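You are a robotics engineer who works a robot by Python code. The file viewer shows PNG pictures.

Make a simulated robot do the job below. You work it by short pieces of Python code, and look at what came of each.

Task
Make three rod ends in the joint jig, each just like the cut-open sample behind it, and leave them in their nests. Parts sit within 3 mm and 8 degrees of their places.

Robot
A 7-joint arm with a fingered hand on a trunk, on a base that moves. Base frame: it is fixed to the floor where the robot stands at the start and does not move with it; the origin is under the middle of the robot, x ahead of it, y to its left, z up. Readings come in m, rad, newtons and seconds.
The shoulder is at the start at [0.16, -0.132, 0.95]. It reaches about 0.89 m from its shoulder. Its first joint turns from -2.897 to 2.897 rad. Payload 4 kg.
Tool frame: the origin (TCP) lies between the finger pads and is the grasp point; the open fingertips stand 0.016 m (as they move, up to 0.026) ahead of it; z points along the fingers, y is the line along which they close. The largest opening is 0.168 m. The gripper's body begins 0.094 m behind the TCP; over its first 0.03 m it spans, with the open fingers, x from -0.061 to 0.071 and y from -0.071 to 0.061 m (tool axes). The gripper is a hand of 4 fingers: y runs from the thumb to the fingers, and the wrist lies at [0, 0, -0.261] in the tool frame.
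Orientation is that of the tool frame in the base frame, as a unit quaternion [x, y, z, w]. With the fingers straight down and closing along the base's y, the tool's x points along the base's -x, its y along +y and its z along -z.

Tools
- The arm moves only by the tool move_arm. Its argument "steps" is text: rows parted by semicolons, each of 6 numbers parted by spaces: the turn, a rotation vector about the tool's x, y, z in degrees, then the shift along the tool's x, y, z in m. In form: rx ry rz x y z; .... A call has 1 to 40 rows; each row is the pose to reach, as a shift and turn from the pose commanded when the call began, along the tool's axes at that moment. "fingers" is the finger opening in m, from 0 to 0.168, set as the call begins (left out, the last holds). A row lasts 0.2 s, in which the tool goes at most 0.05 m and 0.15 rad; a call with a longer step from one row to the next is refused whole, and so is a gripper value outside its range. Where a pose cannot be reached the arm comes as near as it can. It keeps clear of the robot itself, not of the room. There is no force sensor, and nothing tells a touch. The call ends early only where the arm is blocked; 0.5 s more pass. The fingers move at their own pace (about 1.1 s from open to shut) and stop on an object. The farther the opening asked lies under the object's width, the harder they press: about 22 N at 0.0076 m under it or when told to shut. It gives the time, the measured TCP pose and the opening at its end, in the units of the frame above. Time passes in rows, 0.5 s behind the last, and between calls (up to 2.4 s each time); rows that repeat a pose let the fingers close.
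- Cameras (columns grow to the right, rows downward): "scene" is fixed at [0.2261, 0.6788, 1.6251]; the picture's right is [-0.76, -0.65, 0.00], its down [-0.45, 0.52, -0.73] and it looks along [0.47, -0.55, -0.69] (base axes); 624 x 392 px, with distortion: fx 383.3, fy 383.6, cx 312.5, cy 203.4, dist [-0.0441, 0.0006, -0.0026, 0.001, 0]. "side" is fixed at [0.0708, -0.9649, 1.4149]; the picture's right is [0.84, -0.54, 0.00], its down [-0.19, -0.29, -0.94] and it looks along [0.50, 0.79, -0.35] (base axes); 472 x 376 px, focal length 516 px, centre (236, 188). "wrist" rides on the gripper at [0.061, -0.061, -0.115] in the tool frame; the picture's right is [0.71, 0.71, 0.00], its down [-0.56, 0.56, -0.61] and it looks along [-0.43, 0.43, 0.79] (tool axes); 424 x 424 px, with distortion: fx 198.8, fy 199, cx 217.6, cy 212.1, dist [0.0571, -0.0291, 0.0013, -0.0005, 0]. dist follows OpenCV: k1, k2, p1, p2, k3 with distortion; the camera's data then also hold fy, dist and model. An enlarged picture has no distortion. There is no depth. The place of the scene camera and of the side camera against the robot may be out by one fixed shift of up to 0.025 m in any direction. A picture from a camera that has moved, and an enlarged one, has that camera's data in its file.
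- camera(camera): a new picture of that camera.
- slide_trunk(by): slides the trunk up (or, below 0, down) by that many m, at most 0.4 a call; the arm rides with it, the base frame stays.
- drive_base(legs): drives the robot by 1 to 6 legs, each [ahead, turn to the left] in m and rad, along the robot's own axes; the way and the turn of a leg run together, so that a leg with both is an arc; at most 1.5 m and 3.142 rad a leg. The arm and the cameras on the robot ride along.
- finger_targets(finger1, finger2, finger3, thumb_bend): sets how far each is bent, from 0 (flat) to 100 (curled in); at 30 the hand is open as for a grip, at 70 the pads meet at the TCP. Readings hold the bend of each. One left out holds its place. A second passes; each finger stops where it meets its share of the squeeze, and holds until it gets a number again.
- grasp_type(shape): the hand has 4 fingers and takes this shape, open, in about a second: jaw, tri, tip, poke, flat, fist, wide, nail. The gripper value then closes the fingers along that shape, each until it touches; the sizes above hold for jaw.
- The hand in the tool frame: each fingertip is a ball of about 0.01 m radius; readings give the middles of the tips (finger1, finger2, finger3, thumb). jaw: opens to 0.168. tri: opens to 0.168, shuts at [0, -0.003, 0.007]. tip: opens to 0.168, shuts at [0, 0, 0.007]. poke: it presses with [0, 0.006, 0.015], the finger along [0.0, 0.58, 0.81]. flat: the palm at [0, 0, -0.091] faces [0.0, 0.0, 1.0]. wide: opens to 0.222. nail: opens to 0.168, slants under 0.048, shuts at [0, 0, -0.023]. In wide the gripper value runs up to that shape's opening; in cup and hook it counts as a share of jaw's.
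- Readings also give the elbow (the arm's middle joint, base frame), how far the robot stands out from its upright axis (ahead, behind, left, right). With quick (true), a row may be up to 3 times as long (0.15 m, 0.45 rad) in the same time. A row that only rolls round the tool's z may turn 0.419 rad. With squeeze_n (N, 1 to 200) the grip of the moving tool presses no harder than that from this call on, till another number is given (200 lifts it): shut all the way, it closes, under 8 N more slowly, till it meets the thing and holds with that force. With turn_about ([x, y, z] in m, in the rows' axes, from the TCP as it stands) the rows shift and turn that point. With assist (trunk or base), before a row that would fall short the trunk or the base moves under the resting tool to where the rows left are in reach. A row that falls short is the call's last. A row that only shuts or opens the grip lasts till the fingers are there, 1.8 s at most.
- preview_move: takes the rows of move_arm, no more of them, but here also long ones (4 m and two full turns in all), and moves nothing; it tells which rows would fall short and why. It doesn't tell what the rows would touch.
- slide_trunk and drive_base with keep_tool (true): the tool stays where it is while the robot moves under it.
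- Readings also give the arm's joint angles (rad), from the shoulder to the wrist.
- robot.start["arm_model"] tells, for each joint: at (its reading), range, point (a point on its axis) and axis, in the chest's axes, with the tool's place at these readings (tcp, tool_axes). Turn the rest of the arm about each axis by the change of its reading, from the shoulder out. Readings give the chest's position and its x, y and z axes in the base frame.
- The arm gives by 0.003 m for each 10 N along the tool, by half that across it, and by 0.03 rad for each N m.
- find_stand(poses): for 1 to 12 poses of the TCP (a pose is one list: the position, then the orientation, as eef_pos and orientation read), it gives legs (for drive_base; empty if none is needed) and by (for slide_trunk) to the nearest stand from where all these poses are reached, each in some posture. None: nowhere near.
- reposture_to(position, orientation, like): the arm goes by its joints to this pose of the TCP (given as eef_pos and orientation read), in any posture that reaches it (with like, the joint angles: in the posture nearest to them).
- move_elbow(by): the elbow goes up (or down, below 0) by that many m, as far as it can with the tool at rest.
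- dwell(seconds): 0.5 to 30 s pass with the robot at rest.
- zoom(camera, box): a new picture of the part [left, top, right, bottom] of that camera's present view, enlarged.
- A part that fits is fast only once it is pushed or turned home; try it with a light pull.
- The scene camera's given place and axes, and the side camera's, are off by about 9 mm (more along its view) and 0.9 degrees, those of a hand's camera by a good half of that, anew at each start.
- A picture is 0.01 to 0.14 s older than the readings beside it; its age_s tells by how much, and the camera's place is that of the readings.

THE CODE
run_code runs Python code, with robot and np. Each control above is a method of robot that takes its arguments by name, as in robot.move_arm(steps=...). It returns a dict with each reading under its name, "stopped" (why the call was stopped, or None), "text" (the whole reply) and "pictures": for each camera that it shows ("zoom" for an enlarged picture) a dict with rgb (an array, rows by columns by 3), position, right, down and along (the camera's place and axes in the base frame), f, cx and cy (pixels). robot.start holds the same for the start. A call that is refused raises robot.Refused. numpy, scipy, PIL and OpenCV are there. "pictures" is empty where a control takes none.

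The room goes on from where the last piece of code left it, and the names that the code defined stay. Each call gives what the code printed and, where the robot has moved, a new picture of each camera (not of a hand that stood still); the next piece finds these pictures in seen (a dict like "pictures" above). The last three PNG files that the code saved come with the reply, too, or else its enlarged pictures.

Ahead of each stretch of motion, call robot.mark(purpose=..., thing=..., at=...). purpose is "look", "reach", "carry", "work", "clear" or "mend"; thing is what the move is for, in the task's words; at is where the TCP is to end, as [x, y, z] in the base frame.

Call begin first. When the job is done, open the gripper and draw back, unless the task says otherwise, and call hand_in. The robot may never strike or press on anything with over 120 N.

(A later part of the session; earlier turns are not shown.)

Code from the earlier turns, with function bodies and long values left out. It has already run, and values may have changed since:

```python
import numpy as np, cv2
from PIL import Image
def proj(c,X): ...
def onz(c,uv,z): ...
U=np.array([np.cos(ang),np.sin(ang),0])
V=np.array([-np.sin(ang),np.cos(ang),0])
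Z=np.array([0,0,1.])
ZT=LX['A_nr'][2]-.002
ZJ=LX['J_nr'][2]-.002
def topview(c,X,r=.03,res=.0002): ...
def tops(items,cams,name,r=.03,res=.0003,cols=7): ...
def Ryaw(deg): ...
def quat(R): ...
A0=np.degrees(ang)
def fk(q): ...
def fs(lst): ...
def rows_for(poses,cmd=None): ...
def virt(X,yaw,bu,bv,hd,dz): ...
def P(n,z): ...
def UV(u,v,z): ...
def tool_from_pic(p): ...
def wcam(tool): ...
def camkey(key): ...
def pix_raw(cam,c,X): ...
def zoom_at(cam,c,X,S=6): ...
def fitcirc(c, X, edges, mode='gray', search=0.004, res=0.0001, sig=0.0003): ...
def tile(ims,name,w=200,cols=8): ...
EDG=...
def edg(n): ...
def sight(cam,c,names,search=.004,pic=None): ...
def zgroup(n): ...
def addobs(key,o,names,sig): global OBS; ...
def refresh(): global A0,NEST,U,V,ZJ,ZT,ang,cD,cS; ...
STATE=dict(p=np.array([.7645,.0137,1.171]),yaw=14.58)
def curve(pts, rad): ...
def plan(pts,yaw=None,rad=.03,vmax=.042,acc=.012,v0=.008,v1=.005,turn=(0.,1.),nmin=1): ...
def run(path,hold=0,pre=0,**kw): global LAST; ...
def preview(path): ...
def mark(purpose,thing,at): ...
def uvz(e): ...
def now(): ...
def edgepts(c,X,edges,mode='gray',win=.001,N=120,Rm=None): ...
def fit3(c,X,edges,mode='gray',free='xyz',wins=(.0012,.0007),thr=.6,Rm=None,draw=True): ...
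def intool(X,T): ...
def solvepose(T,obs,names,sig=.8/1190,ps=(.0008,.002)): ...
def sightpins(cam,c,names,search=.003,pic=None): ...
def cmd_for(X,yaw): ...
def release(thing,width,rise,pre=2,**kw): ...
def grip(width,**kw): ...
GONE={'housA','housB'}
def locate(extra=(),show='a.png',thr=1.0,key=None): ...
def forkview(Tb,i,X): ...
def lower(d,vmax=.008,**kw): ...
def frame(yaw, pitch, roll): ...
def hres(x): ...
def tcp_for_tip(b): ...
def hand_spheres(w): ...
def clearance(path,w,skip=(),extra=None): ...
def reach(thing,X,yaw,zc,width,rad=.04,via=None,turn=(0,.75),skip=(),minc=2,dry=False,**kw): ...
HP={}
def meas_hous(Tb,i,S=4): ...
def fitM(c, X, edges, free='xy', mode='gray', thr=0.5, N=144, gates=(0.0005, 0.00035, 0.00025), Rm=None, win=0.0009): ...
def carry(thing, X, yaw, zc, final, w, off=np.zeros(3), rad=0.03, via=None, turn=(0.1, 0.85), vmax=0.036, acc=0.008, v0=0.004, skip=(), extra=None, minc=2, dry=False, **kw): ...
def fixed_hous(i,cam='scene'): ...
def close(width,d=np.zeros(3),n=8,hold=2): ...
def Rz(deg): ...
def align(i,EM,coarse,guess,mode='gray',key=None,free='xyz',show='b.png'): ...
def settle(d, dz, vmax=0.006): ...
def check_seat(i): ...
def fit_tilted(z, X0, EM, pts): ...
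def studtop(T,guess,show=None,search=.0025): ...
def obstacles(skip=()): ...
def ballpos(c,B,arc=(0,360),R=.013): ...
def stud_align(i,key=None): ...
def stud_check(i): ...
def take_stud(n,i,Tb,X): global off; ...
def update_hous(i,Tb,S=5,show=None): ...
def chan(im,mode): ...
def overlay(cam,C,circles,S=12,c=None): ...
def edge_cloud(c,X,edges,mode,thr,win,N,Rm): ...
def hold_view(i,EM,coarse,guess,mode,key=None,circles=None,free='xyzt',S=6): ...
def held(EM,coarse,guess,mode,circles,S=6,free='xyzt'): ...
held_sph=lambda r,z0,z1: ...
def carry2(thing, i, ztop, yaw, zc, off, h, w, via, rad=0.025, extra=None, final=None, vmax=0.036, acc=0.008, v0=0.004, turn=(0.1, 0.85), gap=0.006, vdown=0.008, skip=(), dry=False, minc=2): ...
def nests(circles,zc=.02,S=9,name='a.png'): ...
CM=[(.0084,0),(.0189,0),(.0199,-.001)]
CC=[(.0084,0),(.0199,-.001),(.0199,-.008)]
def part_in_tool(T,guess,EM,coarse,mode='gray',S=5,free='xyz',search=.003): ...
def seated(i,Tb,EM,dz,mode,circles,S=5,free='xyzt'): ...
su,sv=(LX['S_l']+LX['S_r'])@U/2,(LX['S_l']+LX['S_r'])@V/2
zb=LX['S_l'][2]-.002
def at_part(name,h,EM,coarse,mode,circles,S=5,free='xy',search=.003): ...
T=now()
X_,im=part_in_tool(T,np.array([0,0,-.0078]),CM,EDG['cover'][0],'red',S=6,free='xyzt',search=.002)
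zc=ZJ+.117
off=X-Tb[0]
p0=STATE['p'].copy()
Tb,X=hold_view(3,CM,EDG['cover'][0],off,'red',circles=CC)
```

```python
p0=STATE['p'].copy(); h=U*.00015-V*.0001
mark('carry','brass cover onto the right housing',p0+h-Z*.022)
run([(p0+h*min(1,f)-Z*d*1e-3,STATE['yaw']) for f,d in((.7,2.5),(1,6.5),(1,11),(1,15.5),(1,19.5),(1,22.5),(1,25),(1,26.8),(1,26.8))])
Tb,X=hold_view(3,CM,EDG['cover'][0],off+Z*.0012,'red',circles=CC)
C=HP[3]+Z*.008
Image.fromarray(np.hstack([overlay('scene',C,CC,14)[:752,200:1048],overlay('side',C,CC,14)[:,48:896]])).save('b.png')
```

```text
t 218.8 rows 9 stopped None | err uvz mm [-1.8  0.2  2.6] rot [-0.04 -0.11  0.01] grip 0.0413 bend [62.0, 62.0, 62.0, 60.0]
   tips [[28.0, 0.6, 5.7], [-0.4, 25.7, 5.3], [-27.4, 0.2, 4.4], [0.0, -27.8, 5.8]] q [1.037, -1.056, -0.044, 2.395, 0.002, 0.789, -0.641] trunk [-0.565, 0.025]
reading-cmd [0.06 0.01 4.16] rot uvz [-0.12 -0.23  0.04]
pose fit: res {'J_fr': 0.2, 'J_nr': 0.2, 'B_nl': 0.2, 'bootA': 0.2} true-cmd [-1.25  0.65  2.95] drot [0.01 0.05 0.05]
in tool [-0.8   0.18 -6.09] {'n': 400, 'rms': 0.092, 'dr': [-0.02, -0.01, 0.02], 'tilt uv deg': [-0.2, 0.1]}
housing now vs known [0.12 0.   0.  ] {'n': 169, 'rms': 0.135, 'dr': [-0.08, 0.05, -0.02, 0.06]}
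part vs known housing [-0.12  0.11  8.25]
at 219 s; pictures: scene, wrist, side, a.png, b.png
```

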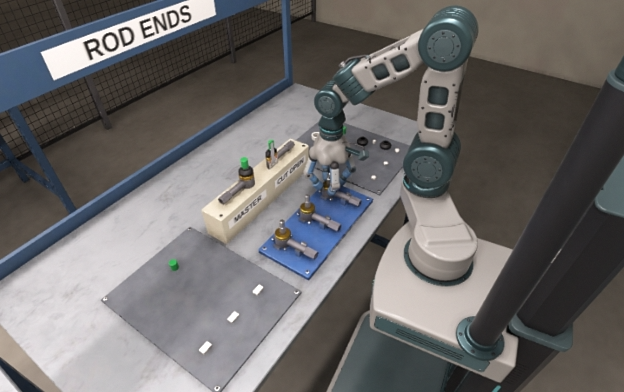

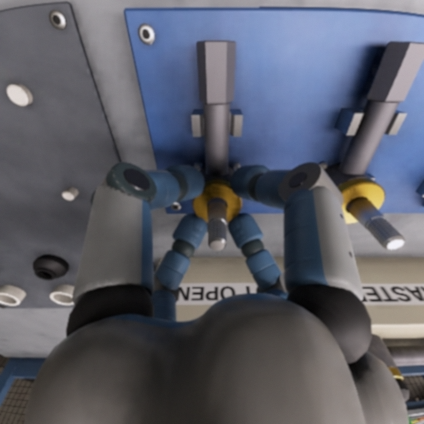

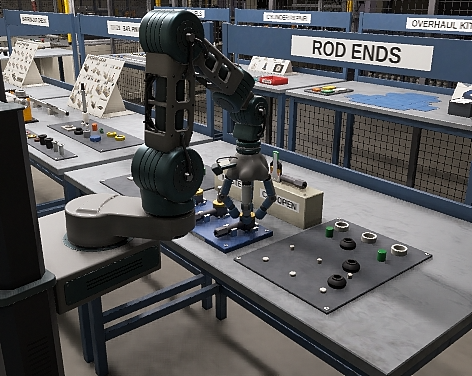

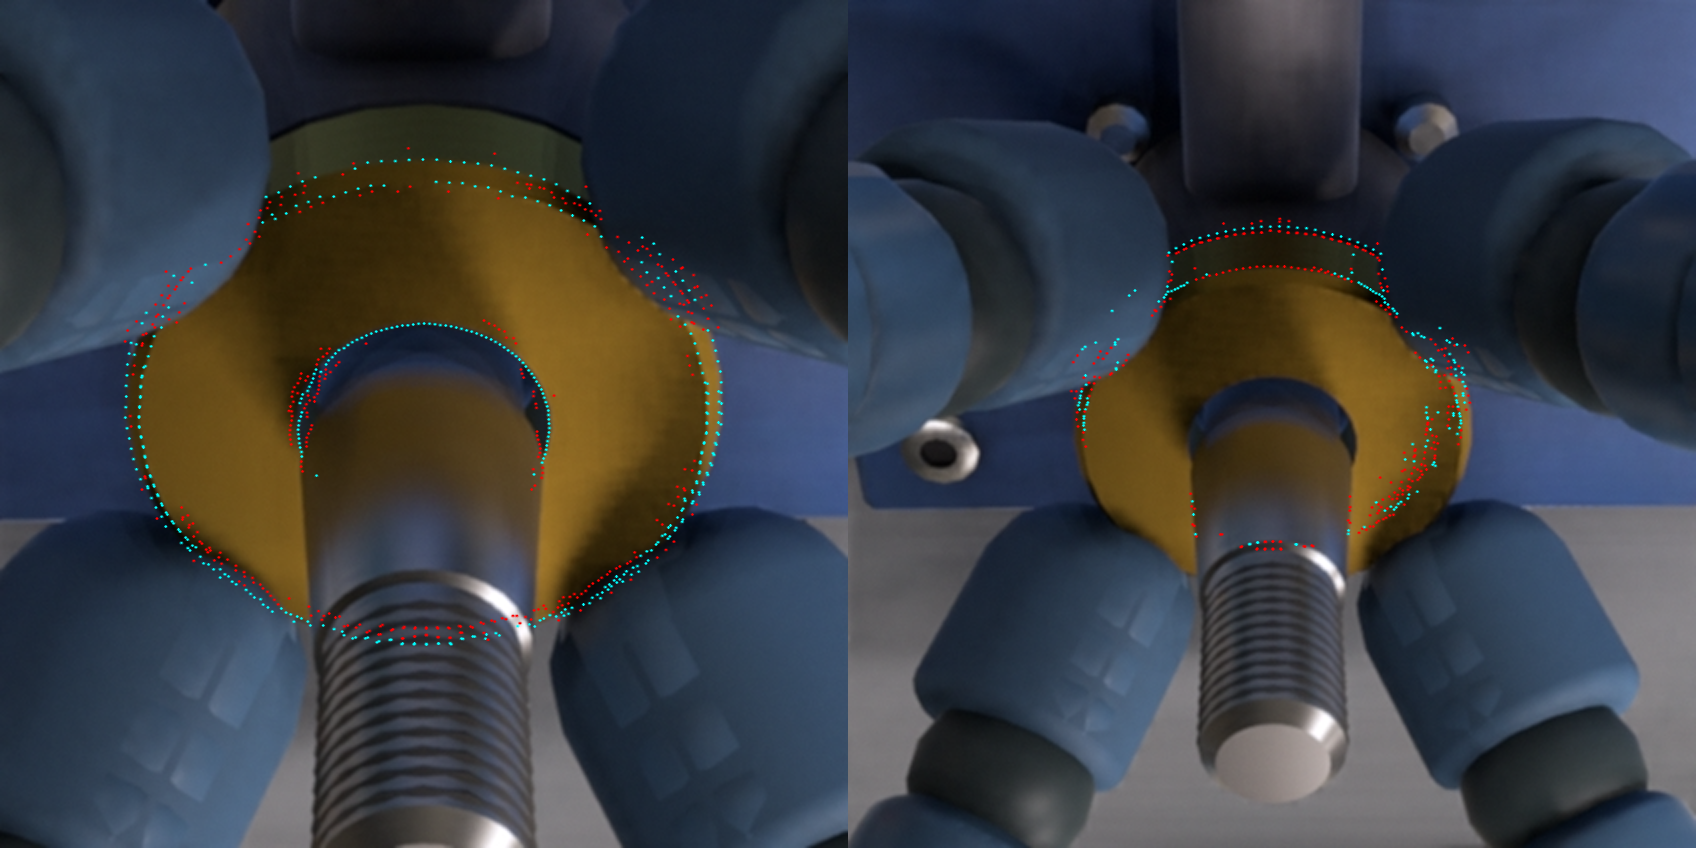

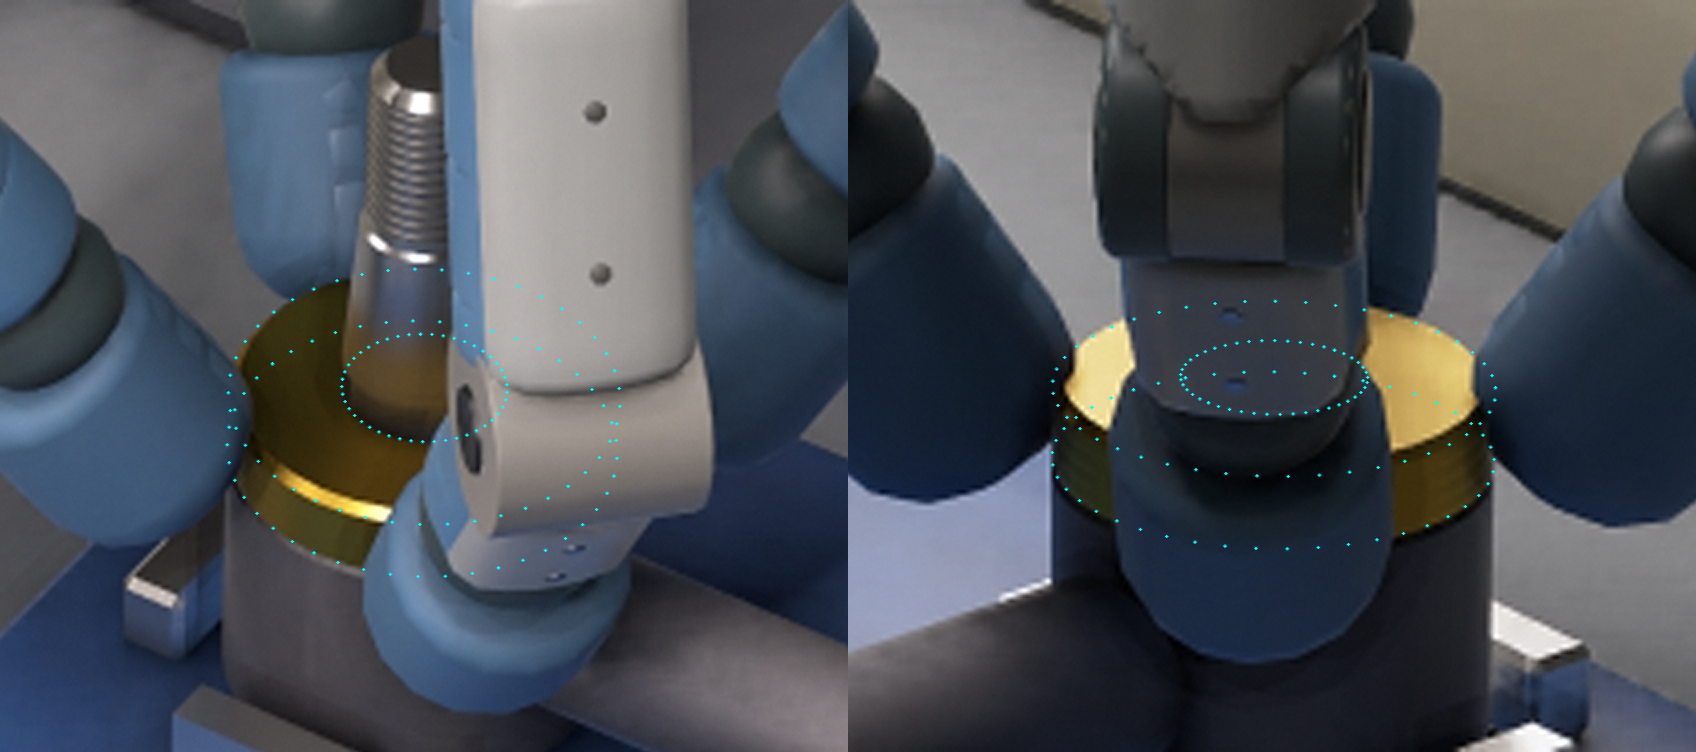

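```python
ims=[]
for nm in('bootC','bootA'):
    C=P(nm,ZT+.010); z=zoom_at('side',camkey('side'),C,20); im=cv2.resize(z['rgb'],None,fx=2,fy=2,interpolation=cv2.INTER_CUBIC)
    im=(np.clip((im/255.)**.5*1.3,0,1)*255).astype(np.uint8)
    e=np.cross(C-z['position'],Z); e/=np.linalg.norm(e); f=np.cross(Z,e)
    for r in np.arange(10,22,2):
        for hh in np.arange(0,21,2):
            for s in(1,-1):
                p=proj(z,P(nm,ZT+hh*1e-3)+s*e*r*1e-3); cv2.circle(im,(int((p[0]*2+.5)*16),int((p[1]*2+.5)*16)),24,(255,255,0) if (r==20 or hh in(0,10,20)) else (0,255,255),-1,cv2.LINE_AA,4)
    ims.append(im)
Image.fromarray(np.hstack(ims)).save('a.png')
z=zoom_at('side',camkey('side'),UV(su+.022,sv+.055,zb+.047),24); im=cv2.resize(z['rgb'],None,fx=2,fy=2,interpolation=cv2.INTER_CUBIC)
z2=zoom_at('side',camkey('side'),UV(su+.022,sv-.055,zb+.047),24); im2=cv2.resize(z2['rgb'],None,fx=2,fy=2,interpolation=cv2.INTER_CUBIC)
Image.fromarray((np.clip((np.hstack([im,im2])/255.)**.6*1.1,0,1)*255).astype(np.uint8)).save('b.png')
print(z['f'],np.linalg.norm(z['position']-UV(su+.022,sv+.055,zb+.047)),z['along'])
```

```text
8264.4 1.4843400282510397 [ 0.5049  0.7904 -0.3469]
at 219 s; pictures: a.png, b.png
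```

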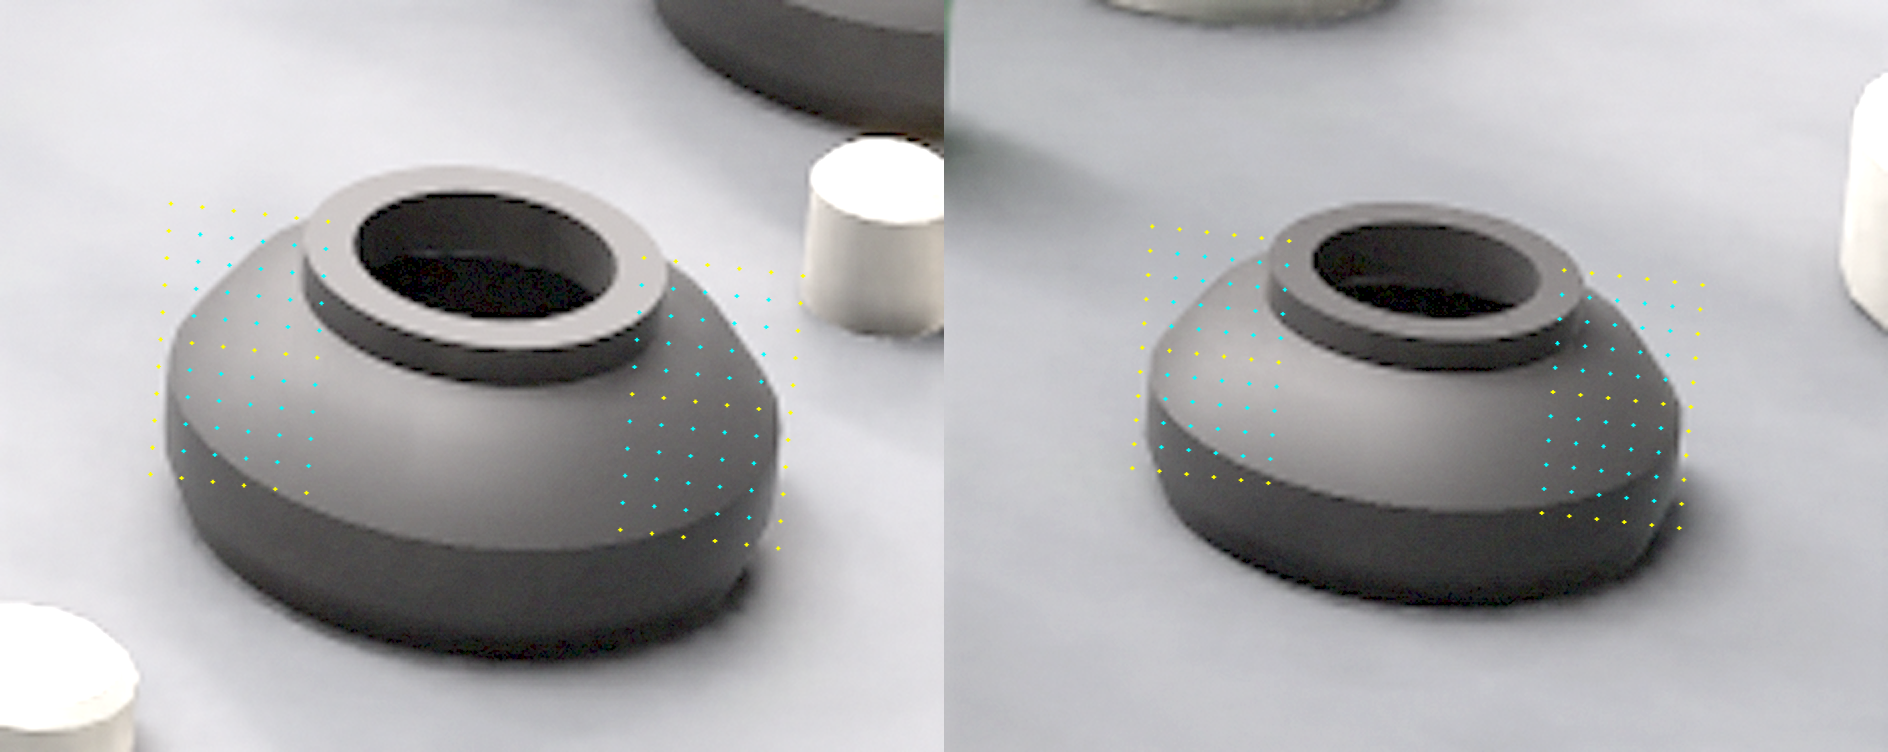

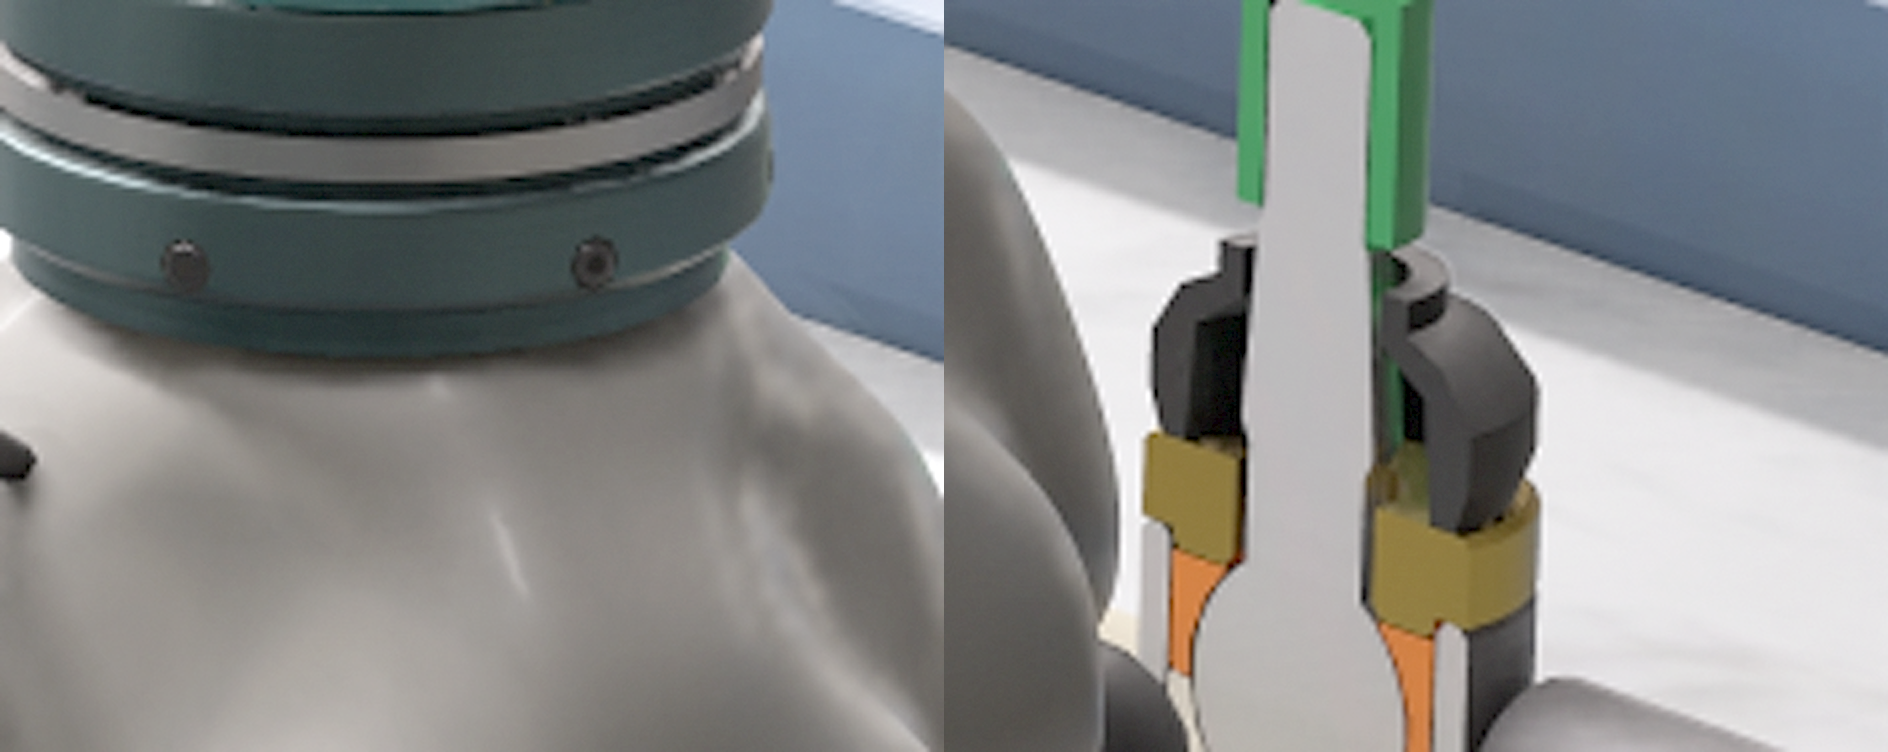

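```python
def plan_reach(name,y,z,via,zc,w,nest,lead=(),rad=.028,v0=.006,drop=.03,turn=(.1,.7)):
    t=cmd_for(P(name,z),A0+y); keep=dict(STATE)
    head=[(STATE['p']+Z*d*1e-3,STATE['yaw']) for d in lead]
    if head: STATE['p']=head[-1][0]
    path=head+plan([np.r_[STATE['p'][:2],zc]]+via+[np.r_[t[:2],zc-drop],t],A0+y,rad=rad,turn=turn,v0=v0,v1=.003,acc=.008)
    STATE.update(keep)
    print(preview(path),len(path),clearance([(STATE['p'],STATE['yaw'])]+path,w,[name,'nest%d'%nest]))
    k=[j for j,(p,_) in enumerate(path) if p[2]>ZJ+.082][0]
    print(clearance([(np.r_[STATE['p'][:2],ZJ+.080],STATE['yaw'])]+path[k:],w,[name]))
    return t,path
for nm in('bootA','bootB','bootC'):
  for y in(-60,-52,-45,-35,-25,-15):
    t=cmd_for(P(nm,ZT+.016),A0+y)
    print(nm,y,clearance([(t+Z*.09,A0+y),(t,A0+y)],.051,[nm]+(['bootA'] if nm!='bootA' else [])))
zc=ZJ+.114
t,path=plan_reach('bootA',-50,ZT+.018,[UV(.77,-.22,zc)],zc,.051,3,lead=(2.5,4))
```

```text
bootA -60 [('studB_holder', 12.4), ('capB', 21.1), ('studA_holder', 28.1)]
bootA -52 [('studB_holder', 15.2), ('studA_holder', 25.3), ('capB', 26.7)]
bootA -45 [('studB_holder', 10.3), ('capB', 21.1), ('studA_holder', 24.0)]
bootA -35 [('studB_holder', 3.9), ('capB', 13.5), ('studA_holder', 24.3)]
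bootA -25 [('studB_holder', -1.3), ('capB', 6.8), ('studA_holder', 27.0)]
bootA -15 [('studB_holder', -4.3), ('capB', 2.2), ('capC', 23.2)]
bootB -60 [('t3', -7.5), ('bootC', 4.7), ('t2', 12.1)]
bootB -52 [('t3', -7.0), ('bootC', 8.6), ('t2', 13.5)]
bootB -45 [('t3', -5.2), ('bootC', 13.0), ('t2', 16.2)]
bootB -35 [('t3', 0.2), ('bootC', 20.2), ('t2', 21.8)]
bootB -25 [('t3', 6.6), ('capC', 18.7), ('bootC', 22.5)]
bootB -15 [('t3', 13.2), ('bootC', 15.1), ('capC', 15.3)]
bootC -60 [('bootB', 2.4), ('t3', 4.5), ('w3', 6.6)]
bootC -52 [('bootB', 6.1), ('t3', 9.8), ('w3', 11.3)]
bootC -45 [('bootB', 10.4), ('w3', 14.0), ('t3', 14.3)]
bootC -35 [('w3', 8.1), ('t3', 9.5), ('bootB', 17.5)]
bootC -25 [('w3', 2.3), ('t3', 2.9), ('bootB', 21.9)]
bootC -15 [('t3', -3.2), ('w3', -2.7), ('bootB', 14.3)]
every row is in reach 16 [('shank3', 8.5), ('studB_holder', 14.2), ('capB', 25.2)]
[('nest3', 10.2), ('nest3top', 11.4), ('studB_holder', 14.2)]
at 219 s; pictures: scene, wrist, side
```

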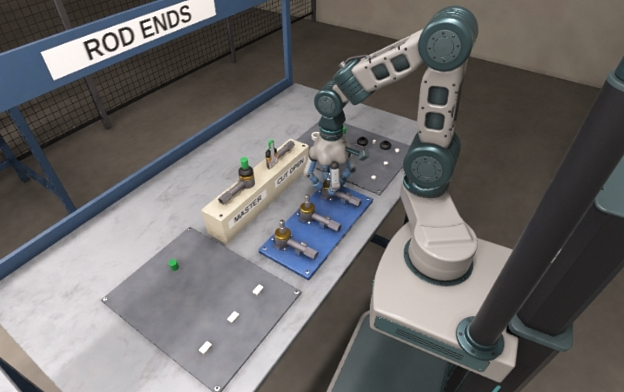

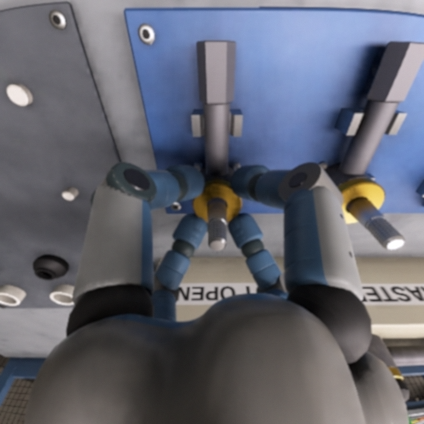

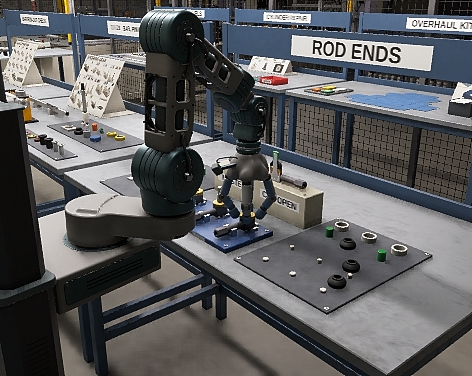

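```python
mark('clear','brass cover on the right housing',path[1][0]); run(path[:2],fingers=.051)
mark('reach','black boot',t); run(path[2:])
BM=[(.0082,0),(.0113,0)]; BC=[(.0082,0),(.0113,0),(.0195,-.010)]
Tb,X=at_part('bootA',.019,BM,EDG['boot'][0],'gray',BC)
nests([(.0045,.05),(.0199,.007),(.0199,0)],name='c.png')
```

```text
t 219.7 rows 2 stopped None | err uvz mm [-2.3 -0.  -0.1] rot [-0.04 -0.11  0.01] grip 0.0503 bend [59.0, 60.0, 59.0, 58.0]
   tips [[32.8, -0.4, 6.4], [-0.2, 32.0, 6.1], [-31.9, -0.3, 6.1], [-0.3, -33.5, 6.8]] q [1.038, -1.056, -0.051, 2.396, 0.002, 0.794, -0.641] trunk [-0.565, 0.025]
t 222.8 rows 14 stopped None | err uvz mm [0.5 0.  0.6] rot [-0.26 -0.02  0.16] grip 0.0512 bend [58.0, 58.0, 58.0, 58.0]
   tips [[35.1, -0.5, 7.4], [-0.5, 34.4, 6.5], [-35.0, -0.3, 6.9], [-0.1, -35.4, 7.1]] q [1.148, -0.616, 0.604, 1.606, 0.005, 0.932, -1.11] trunk [-0.565, 0.025]
reading-cmd [0.77 0.46 1.61] rot uvz [-0.19  0.02  0.13]
pose fit: res {} true-cmd [0.63 0.25 1.11] drot [0. 0. 0.]
in tool [-1.2   0.05  0.19] {'n': 250, 'rms': 0.129, 'dr': [0.09, 0.13]}
part vs known [ 0.63 -0.32  0.  ] | part - TCP uvz [-1.2   0.05  0.19] TCP over tray 18.8
at 223 s; pictures: scene, wrist, side, a.png, b.png, c.png
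```

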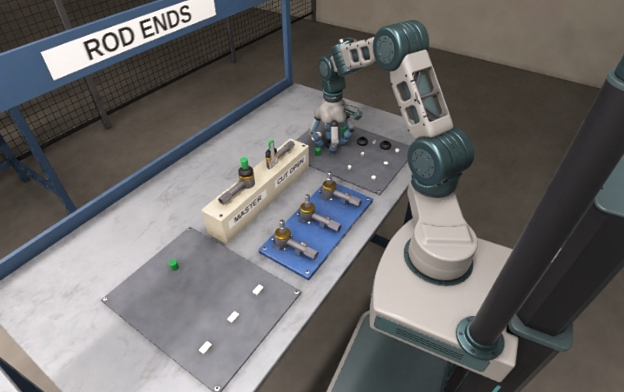

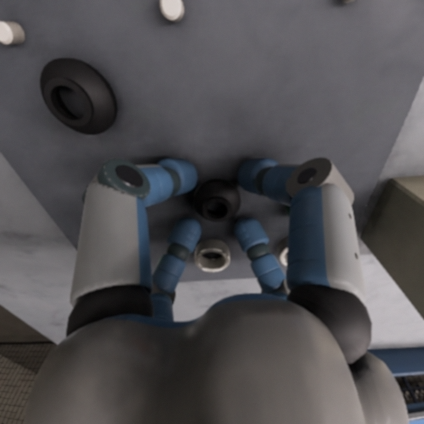

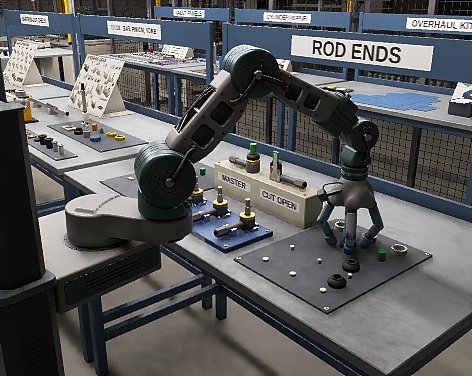

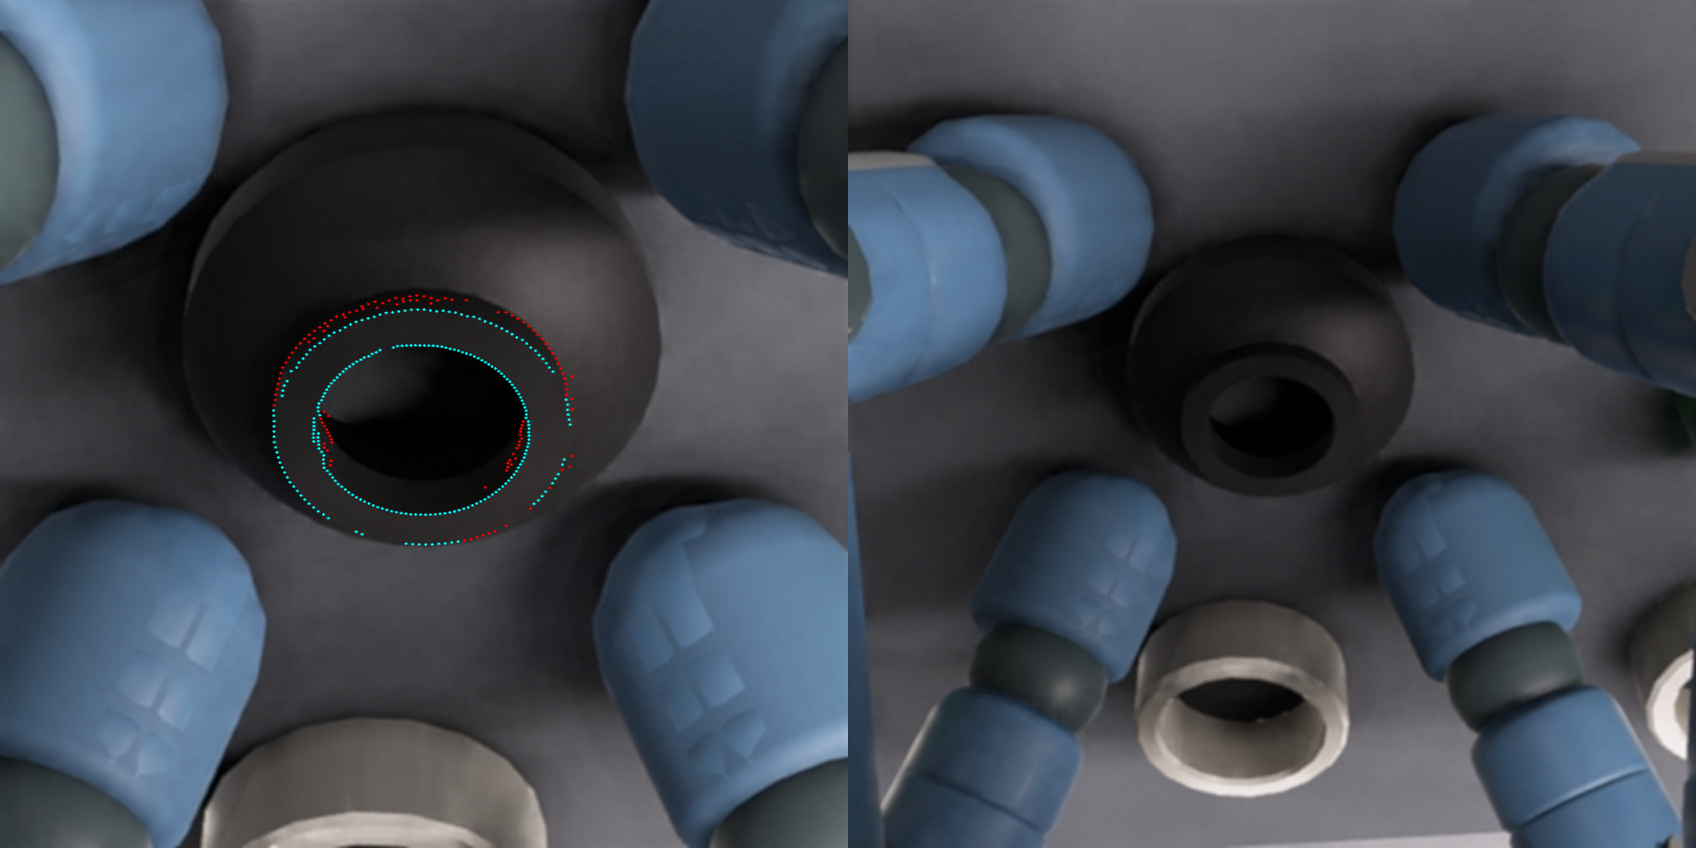

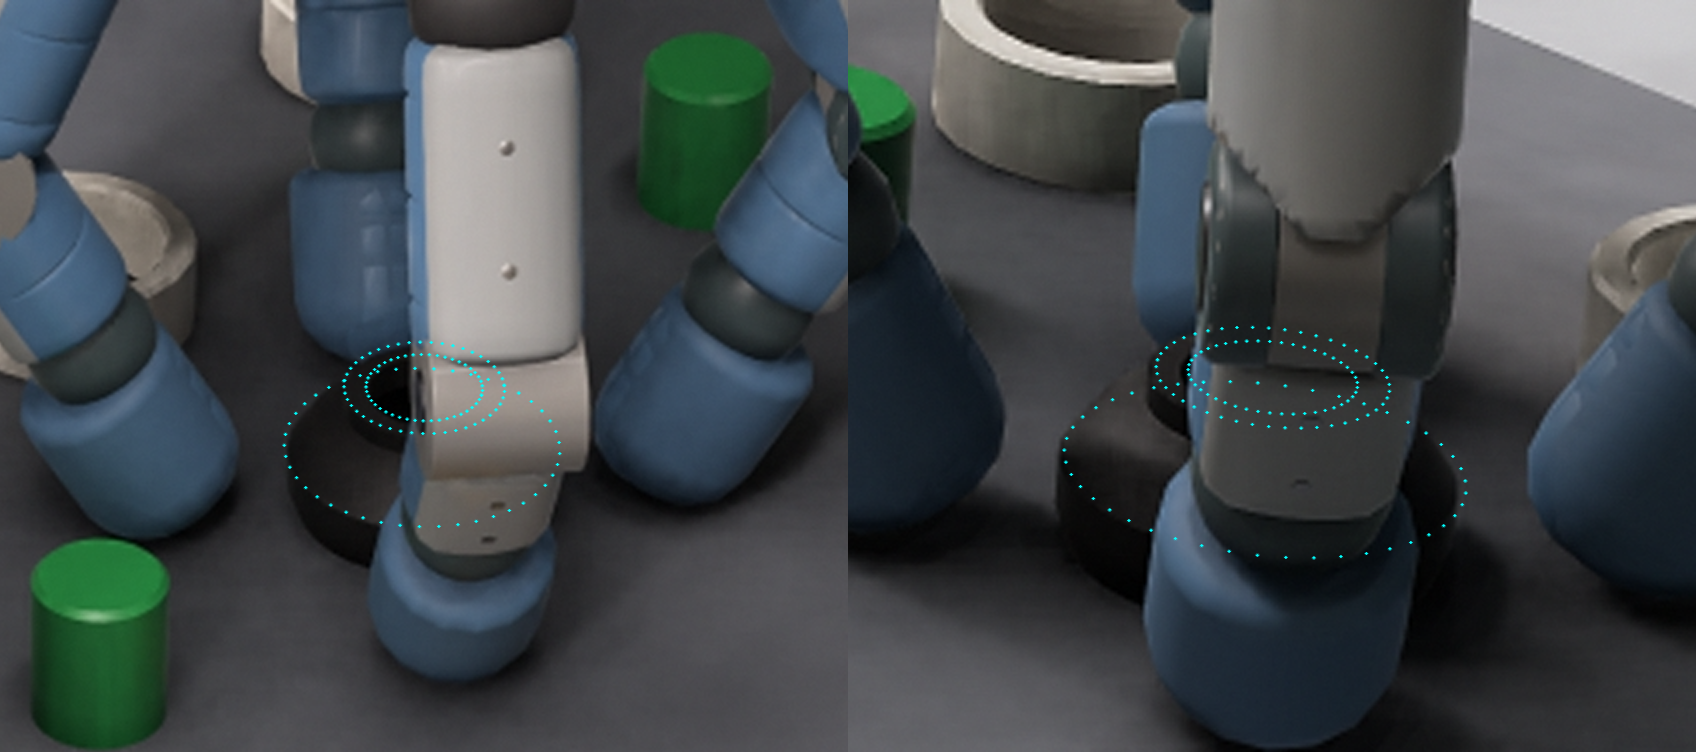

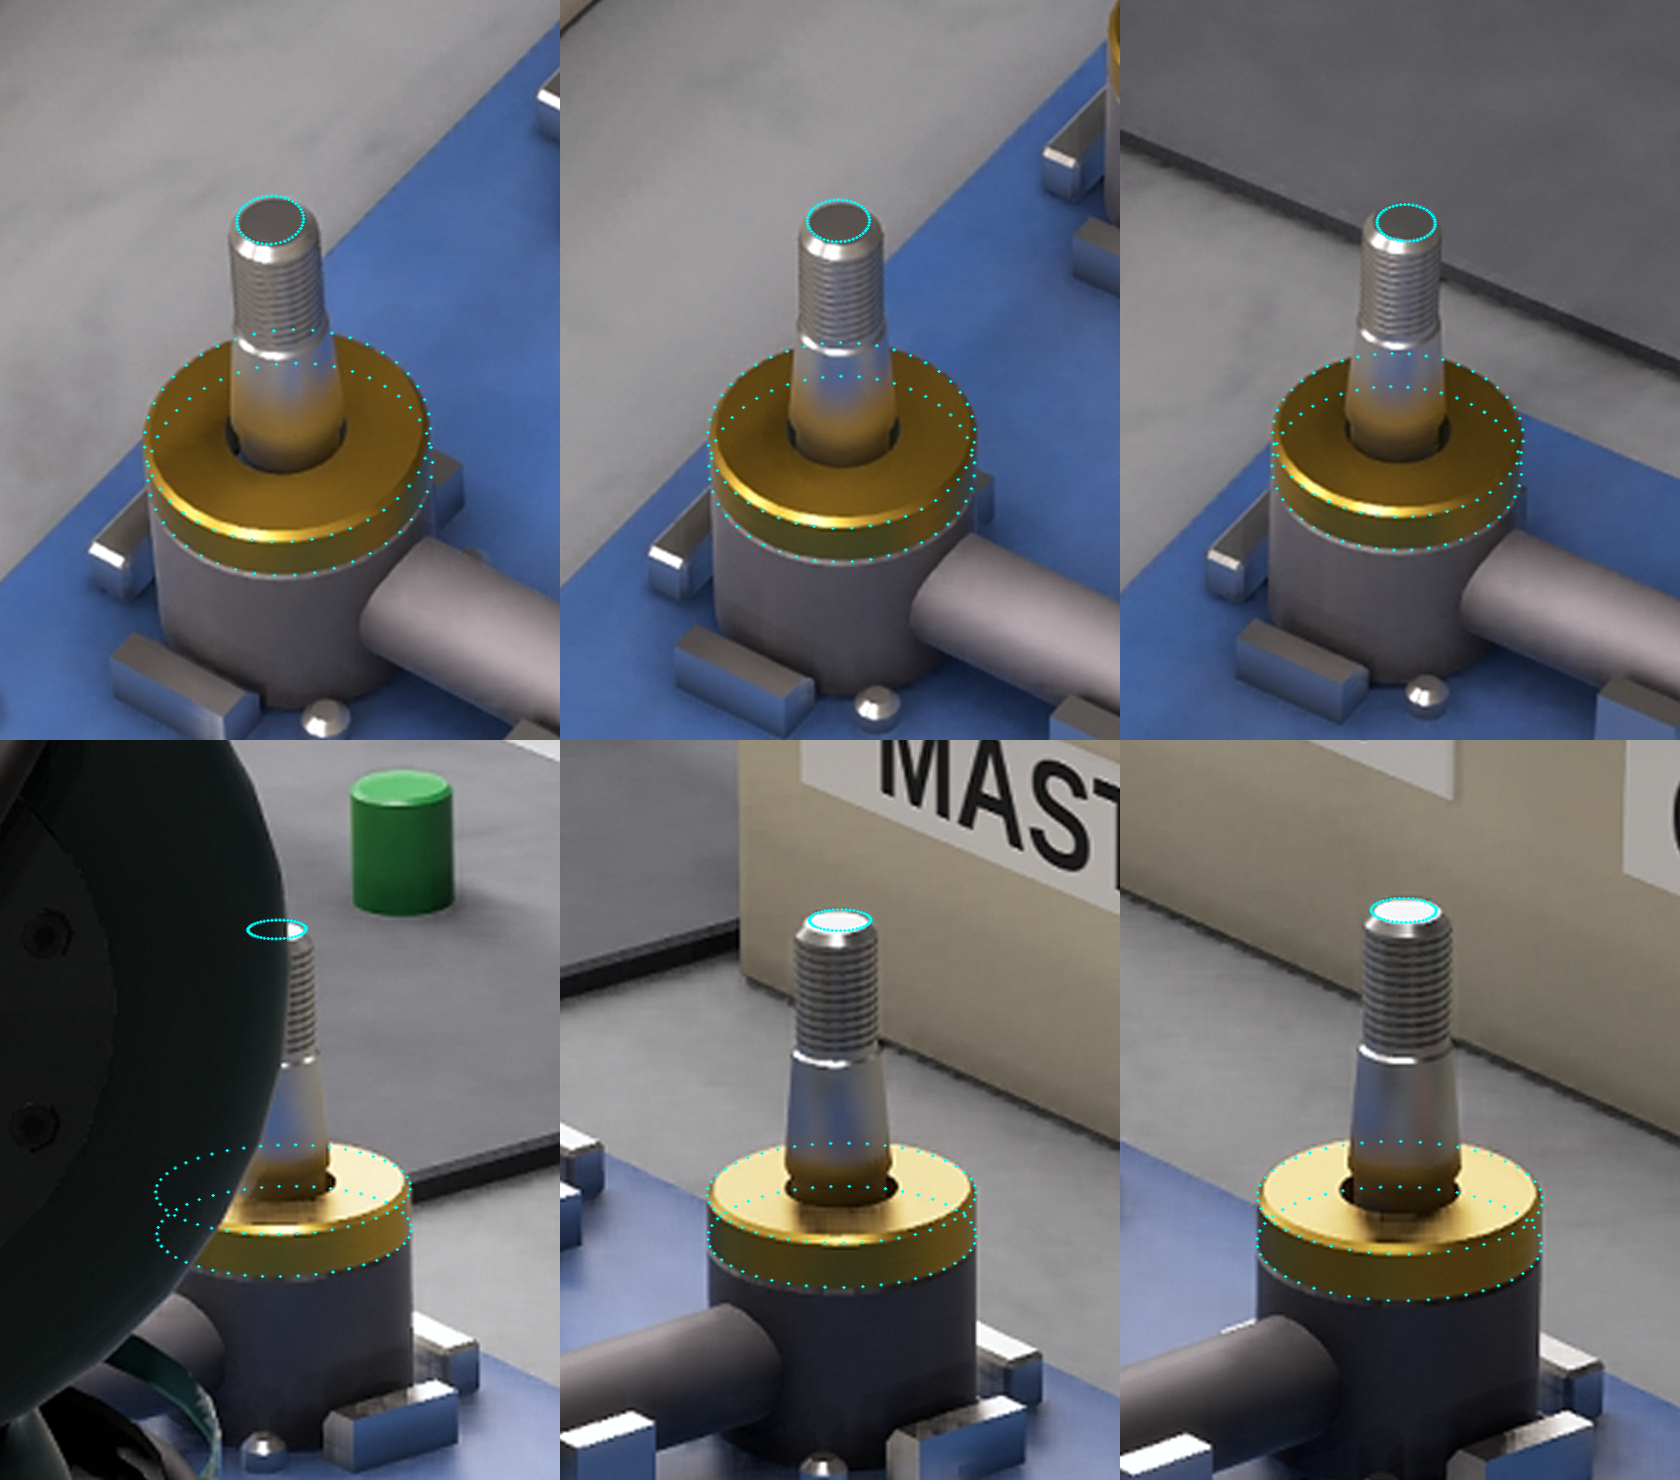

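```python
z=zoom_at('wrist',wcam(Tb),X-Z*.004,5)
for EMx in ([(.0083,0),(.0114,0)],[(.0083,0),(.0114,0),(.0194,-.0100)],[(.0083,0),(.0114,0),(.0194,-.0105)],[(.0083,0),(.0114,0),(.0196,-.011)],[(.0084,0),(.0115,0),(.0195,-.0102)]):
    for fr in('xy','xyzt'):
        Y,inf,im=fitM(z,X,EMx,fr,'gray',thr=.4,gates=(.0005,.00035,.00025)); print(EMx[-1],fr,uvz(Y-P('bootA',ZT+.019)),inf)
Y,inf,im=fitM(z,X,[(.0083,0),(.0114,0),(.0194,-.0100)],'xyzt','gray',thr=.4,gates=(.0005,.00035,.00025))
Image.fromarray((np.clip((im/255.)**.6*1.2,0,1)*255).astype(np.uint8)).save('a.png')
```

```text
(0.0114, 0) xy [ 0.71 -0.31  0.  ] {'n': 261, 'rms': 0.081, 'dr': [0.01, 0.07]}
(0.0114, 0) xyzt [ 0.42 -0.28  0.39] {'n': 263, 'rms': 0.068, 'dr': [-0.03, 0.03], 'tilt uv deg': [-0.2, -0.2]}
(0.0194, -0.01) xy [ 0.72 -0.3   0.  ] {'n': 392, 'rms': 0.088, 'dr': [0.01, 0.08, 0.0]}
(0.0194, -0.01) xyzt [ 0.68 -0.3   0.06] {'n': 402, 'rms': 0.086, 'dr': [-0.03, 0.04, -0.01], 'tilt uv deg': [-0.5, -0.0]}
(0.0194, -0.0105) xy [ 0.73 -0.3   0.  ] {'n': 362, 'rms': 0.108, 'dr': [0.0, 0.08, 0.05]}
(0.0194, -0.0105) xyzt [ 1.09 -0.33 -0.45] {'n': 402, 'rms': 0.102, 'dr': [-0.03, 0.03, 0.0], 'tilt uv deg': [-1.2, -0.3]}
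(0.0196, -0.011) xy [ 0.71 -0.31  0.  ] {'n': 346, 'rms': 0.097, 'dr': [0.01, 0.07, 0.02]}
(0.0196, -0.011) xyzt [ 0.75 -0.31 -0.02] {'n': 364, 'rms': 0.091, 'dr': [-0.05, 0.02, 0.05], 'tilt uv deg': [-0.8, 0.1]}
(0.0195, -0.0102) xy [ 0.77 -0.3   0.  ] {'n': 403, 'rms': 0.11, 'dr': [-0.1, -0.0, -0.07]}
(0.0195, -0.0102) xyzt [ 1.39 -0.36 -0.85] {'n': 400, 'rms': 0.088, 'dr': [-0.06, 0.04, 0.01], 'tilt uv deg': [-0.3, -0.1]}
at 223 s; pictures: a.png
```

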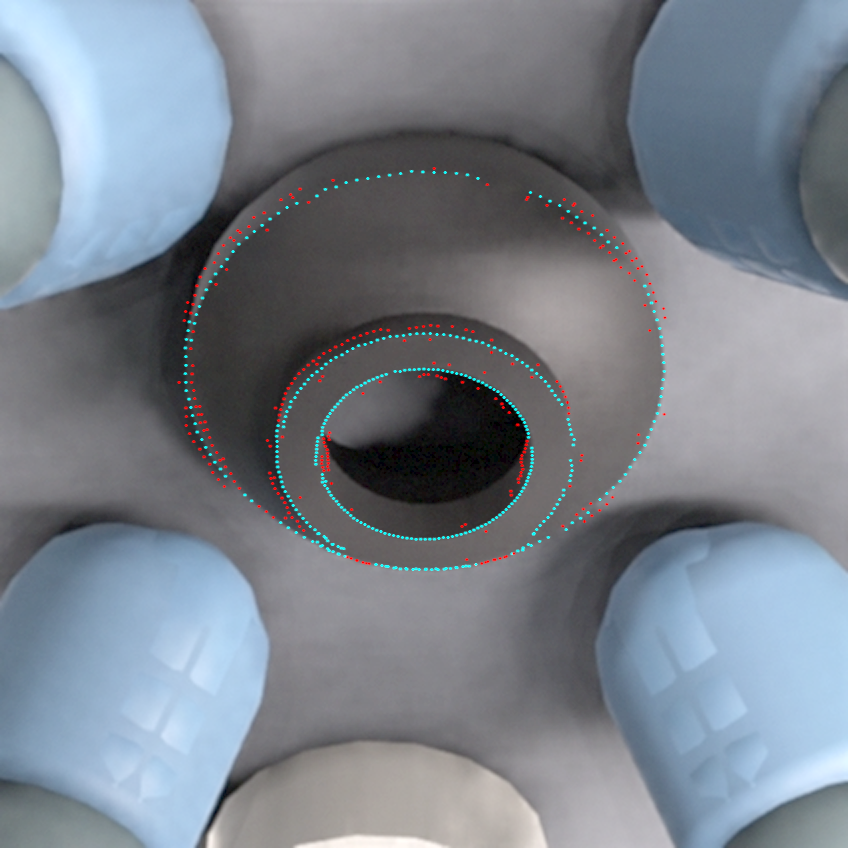

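```python
BM=[(.00828,0),(.01144,0),(.0194,-.0100)]; BC=[(.0083,0),(.0114,0),(.0194,-.010)]
close(.028,-U*.0008-Z*.0022,n=4,hold=3)
T=now(); X_,im=part_in_tool(T,np.array([0,0,.0013]),BM,EDG['boot'][0],'gray',S=6,free='xyzt',search=.002)
GONE.add('bootA')
mark('carry','black boot to the left rod end',HP[1]+Z*.026)
run(plan([STATE['p']+Z*.014],vmax=.005,acc=.002,v0=.002,v1=.004))
Tb,X=held(BM,EDG['boot'][0],X_-T[0],'gray',BC)
```

```text
t 223.8 rows 4 stopped None | err uvz mm [1.  0.7 2.9] rot [-0.08 -0.21  0.16] grip 0.037 bend [62.0, 62.0, 62.0, 61.0]
   tips [[26.0, 0.0, 6.0], [0.0, 26.6, 6.6], [-26.5, 0.4, 6.0], [0.0, -26.3, 5.9]] q [1.152, -0.618, 0.6, 1.613, 0.003, 0.925, -1.11] trunk [-0.565, 0.025]
reading-cmd [1.63 0.98 3.44] rot uvz [-0.18 -0.14  0.16]
in tool [0.24 0.44 0.76] {'n': 377, 'rms': 0.088, 'dr': [0.01, 0.0, -0.0], 'tilt uv deg': [-0.2, -0.1]}
t 225.0 rows 4 stopped None | err uvz mm [-1.6  0.1  0.2] rot [-0.15 -0.06  0.16] grip 0.0369 bend [62.0, 62.0, 62.0, 61.0]
   tips [[26.0, 0.0, 6.0], [0.0, 26.6, 6.6], [-26.2, -0.1, 6.4], [0.0, -26.3, 5.9]] q [1.15, -0.613, 0.576, 1.607, 0.003, 0.956, -1.112] trunk [-0.565, 0.025]
reading-cmd [ 0.23 -0.2   1.21] rot uvz [-0.05  0.07  0.14]
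pose fit: res {} true-cmd [-0.69 -0.04  0.71] drot [0. 0. 0.]
in tool [0.46 0.6  0.33] {'n': 372, 'rms': 0.092, 'dr': [0.01, -0.01, -0.01], 'tilt uv deg': [-0.4, 0.8]}
part over tray 30.5
at 225 s; pictures: scene, wrist, side, a.png, b.png
```

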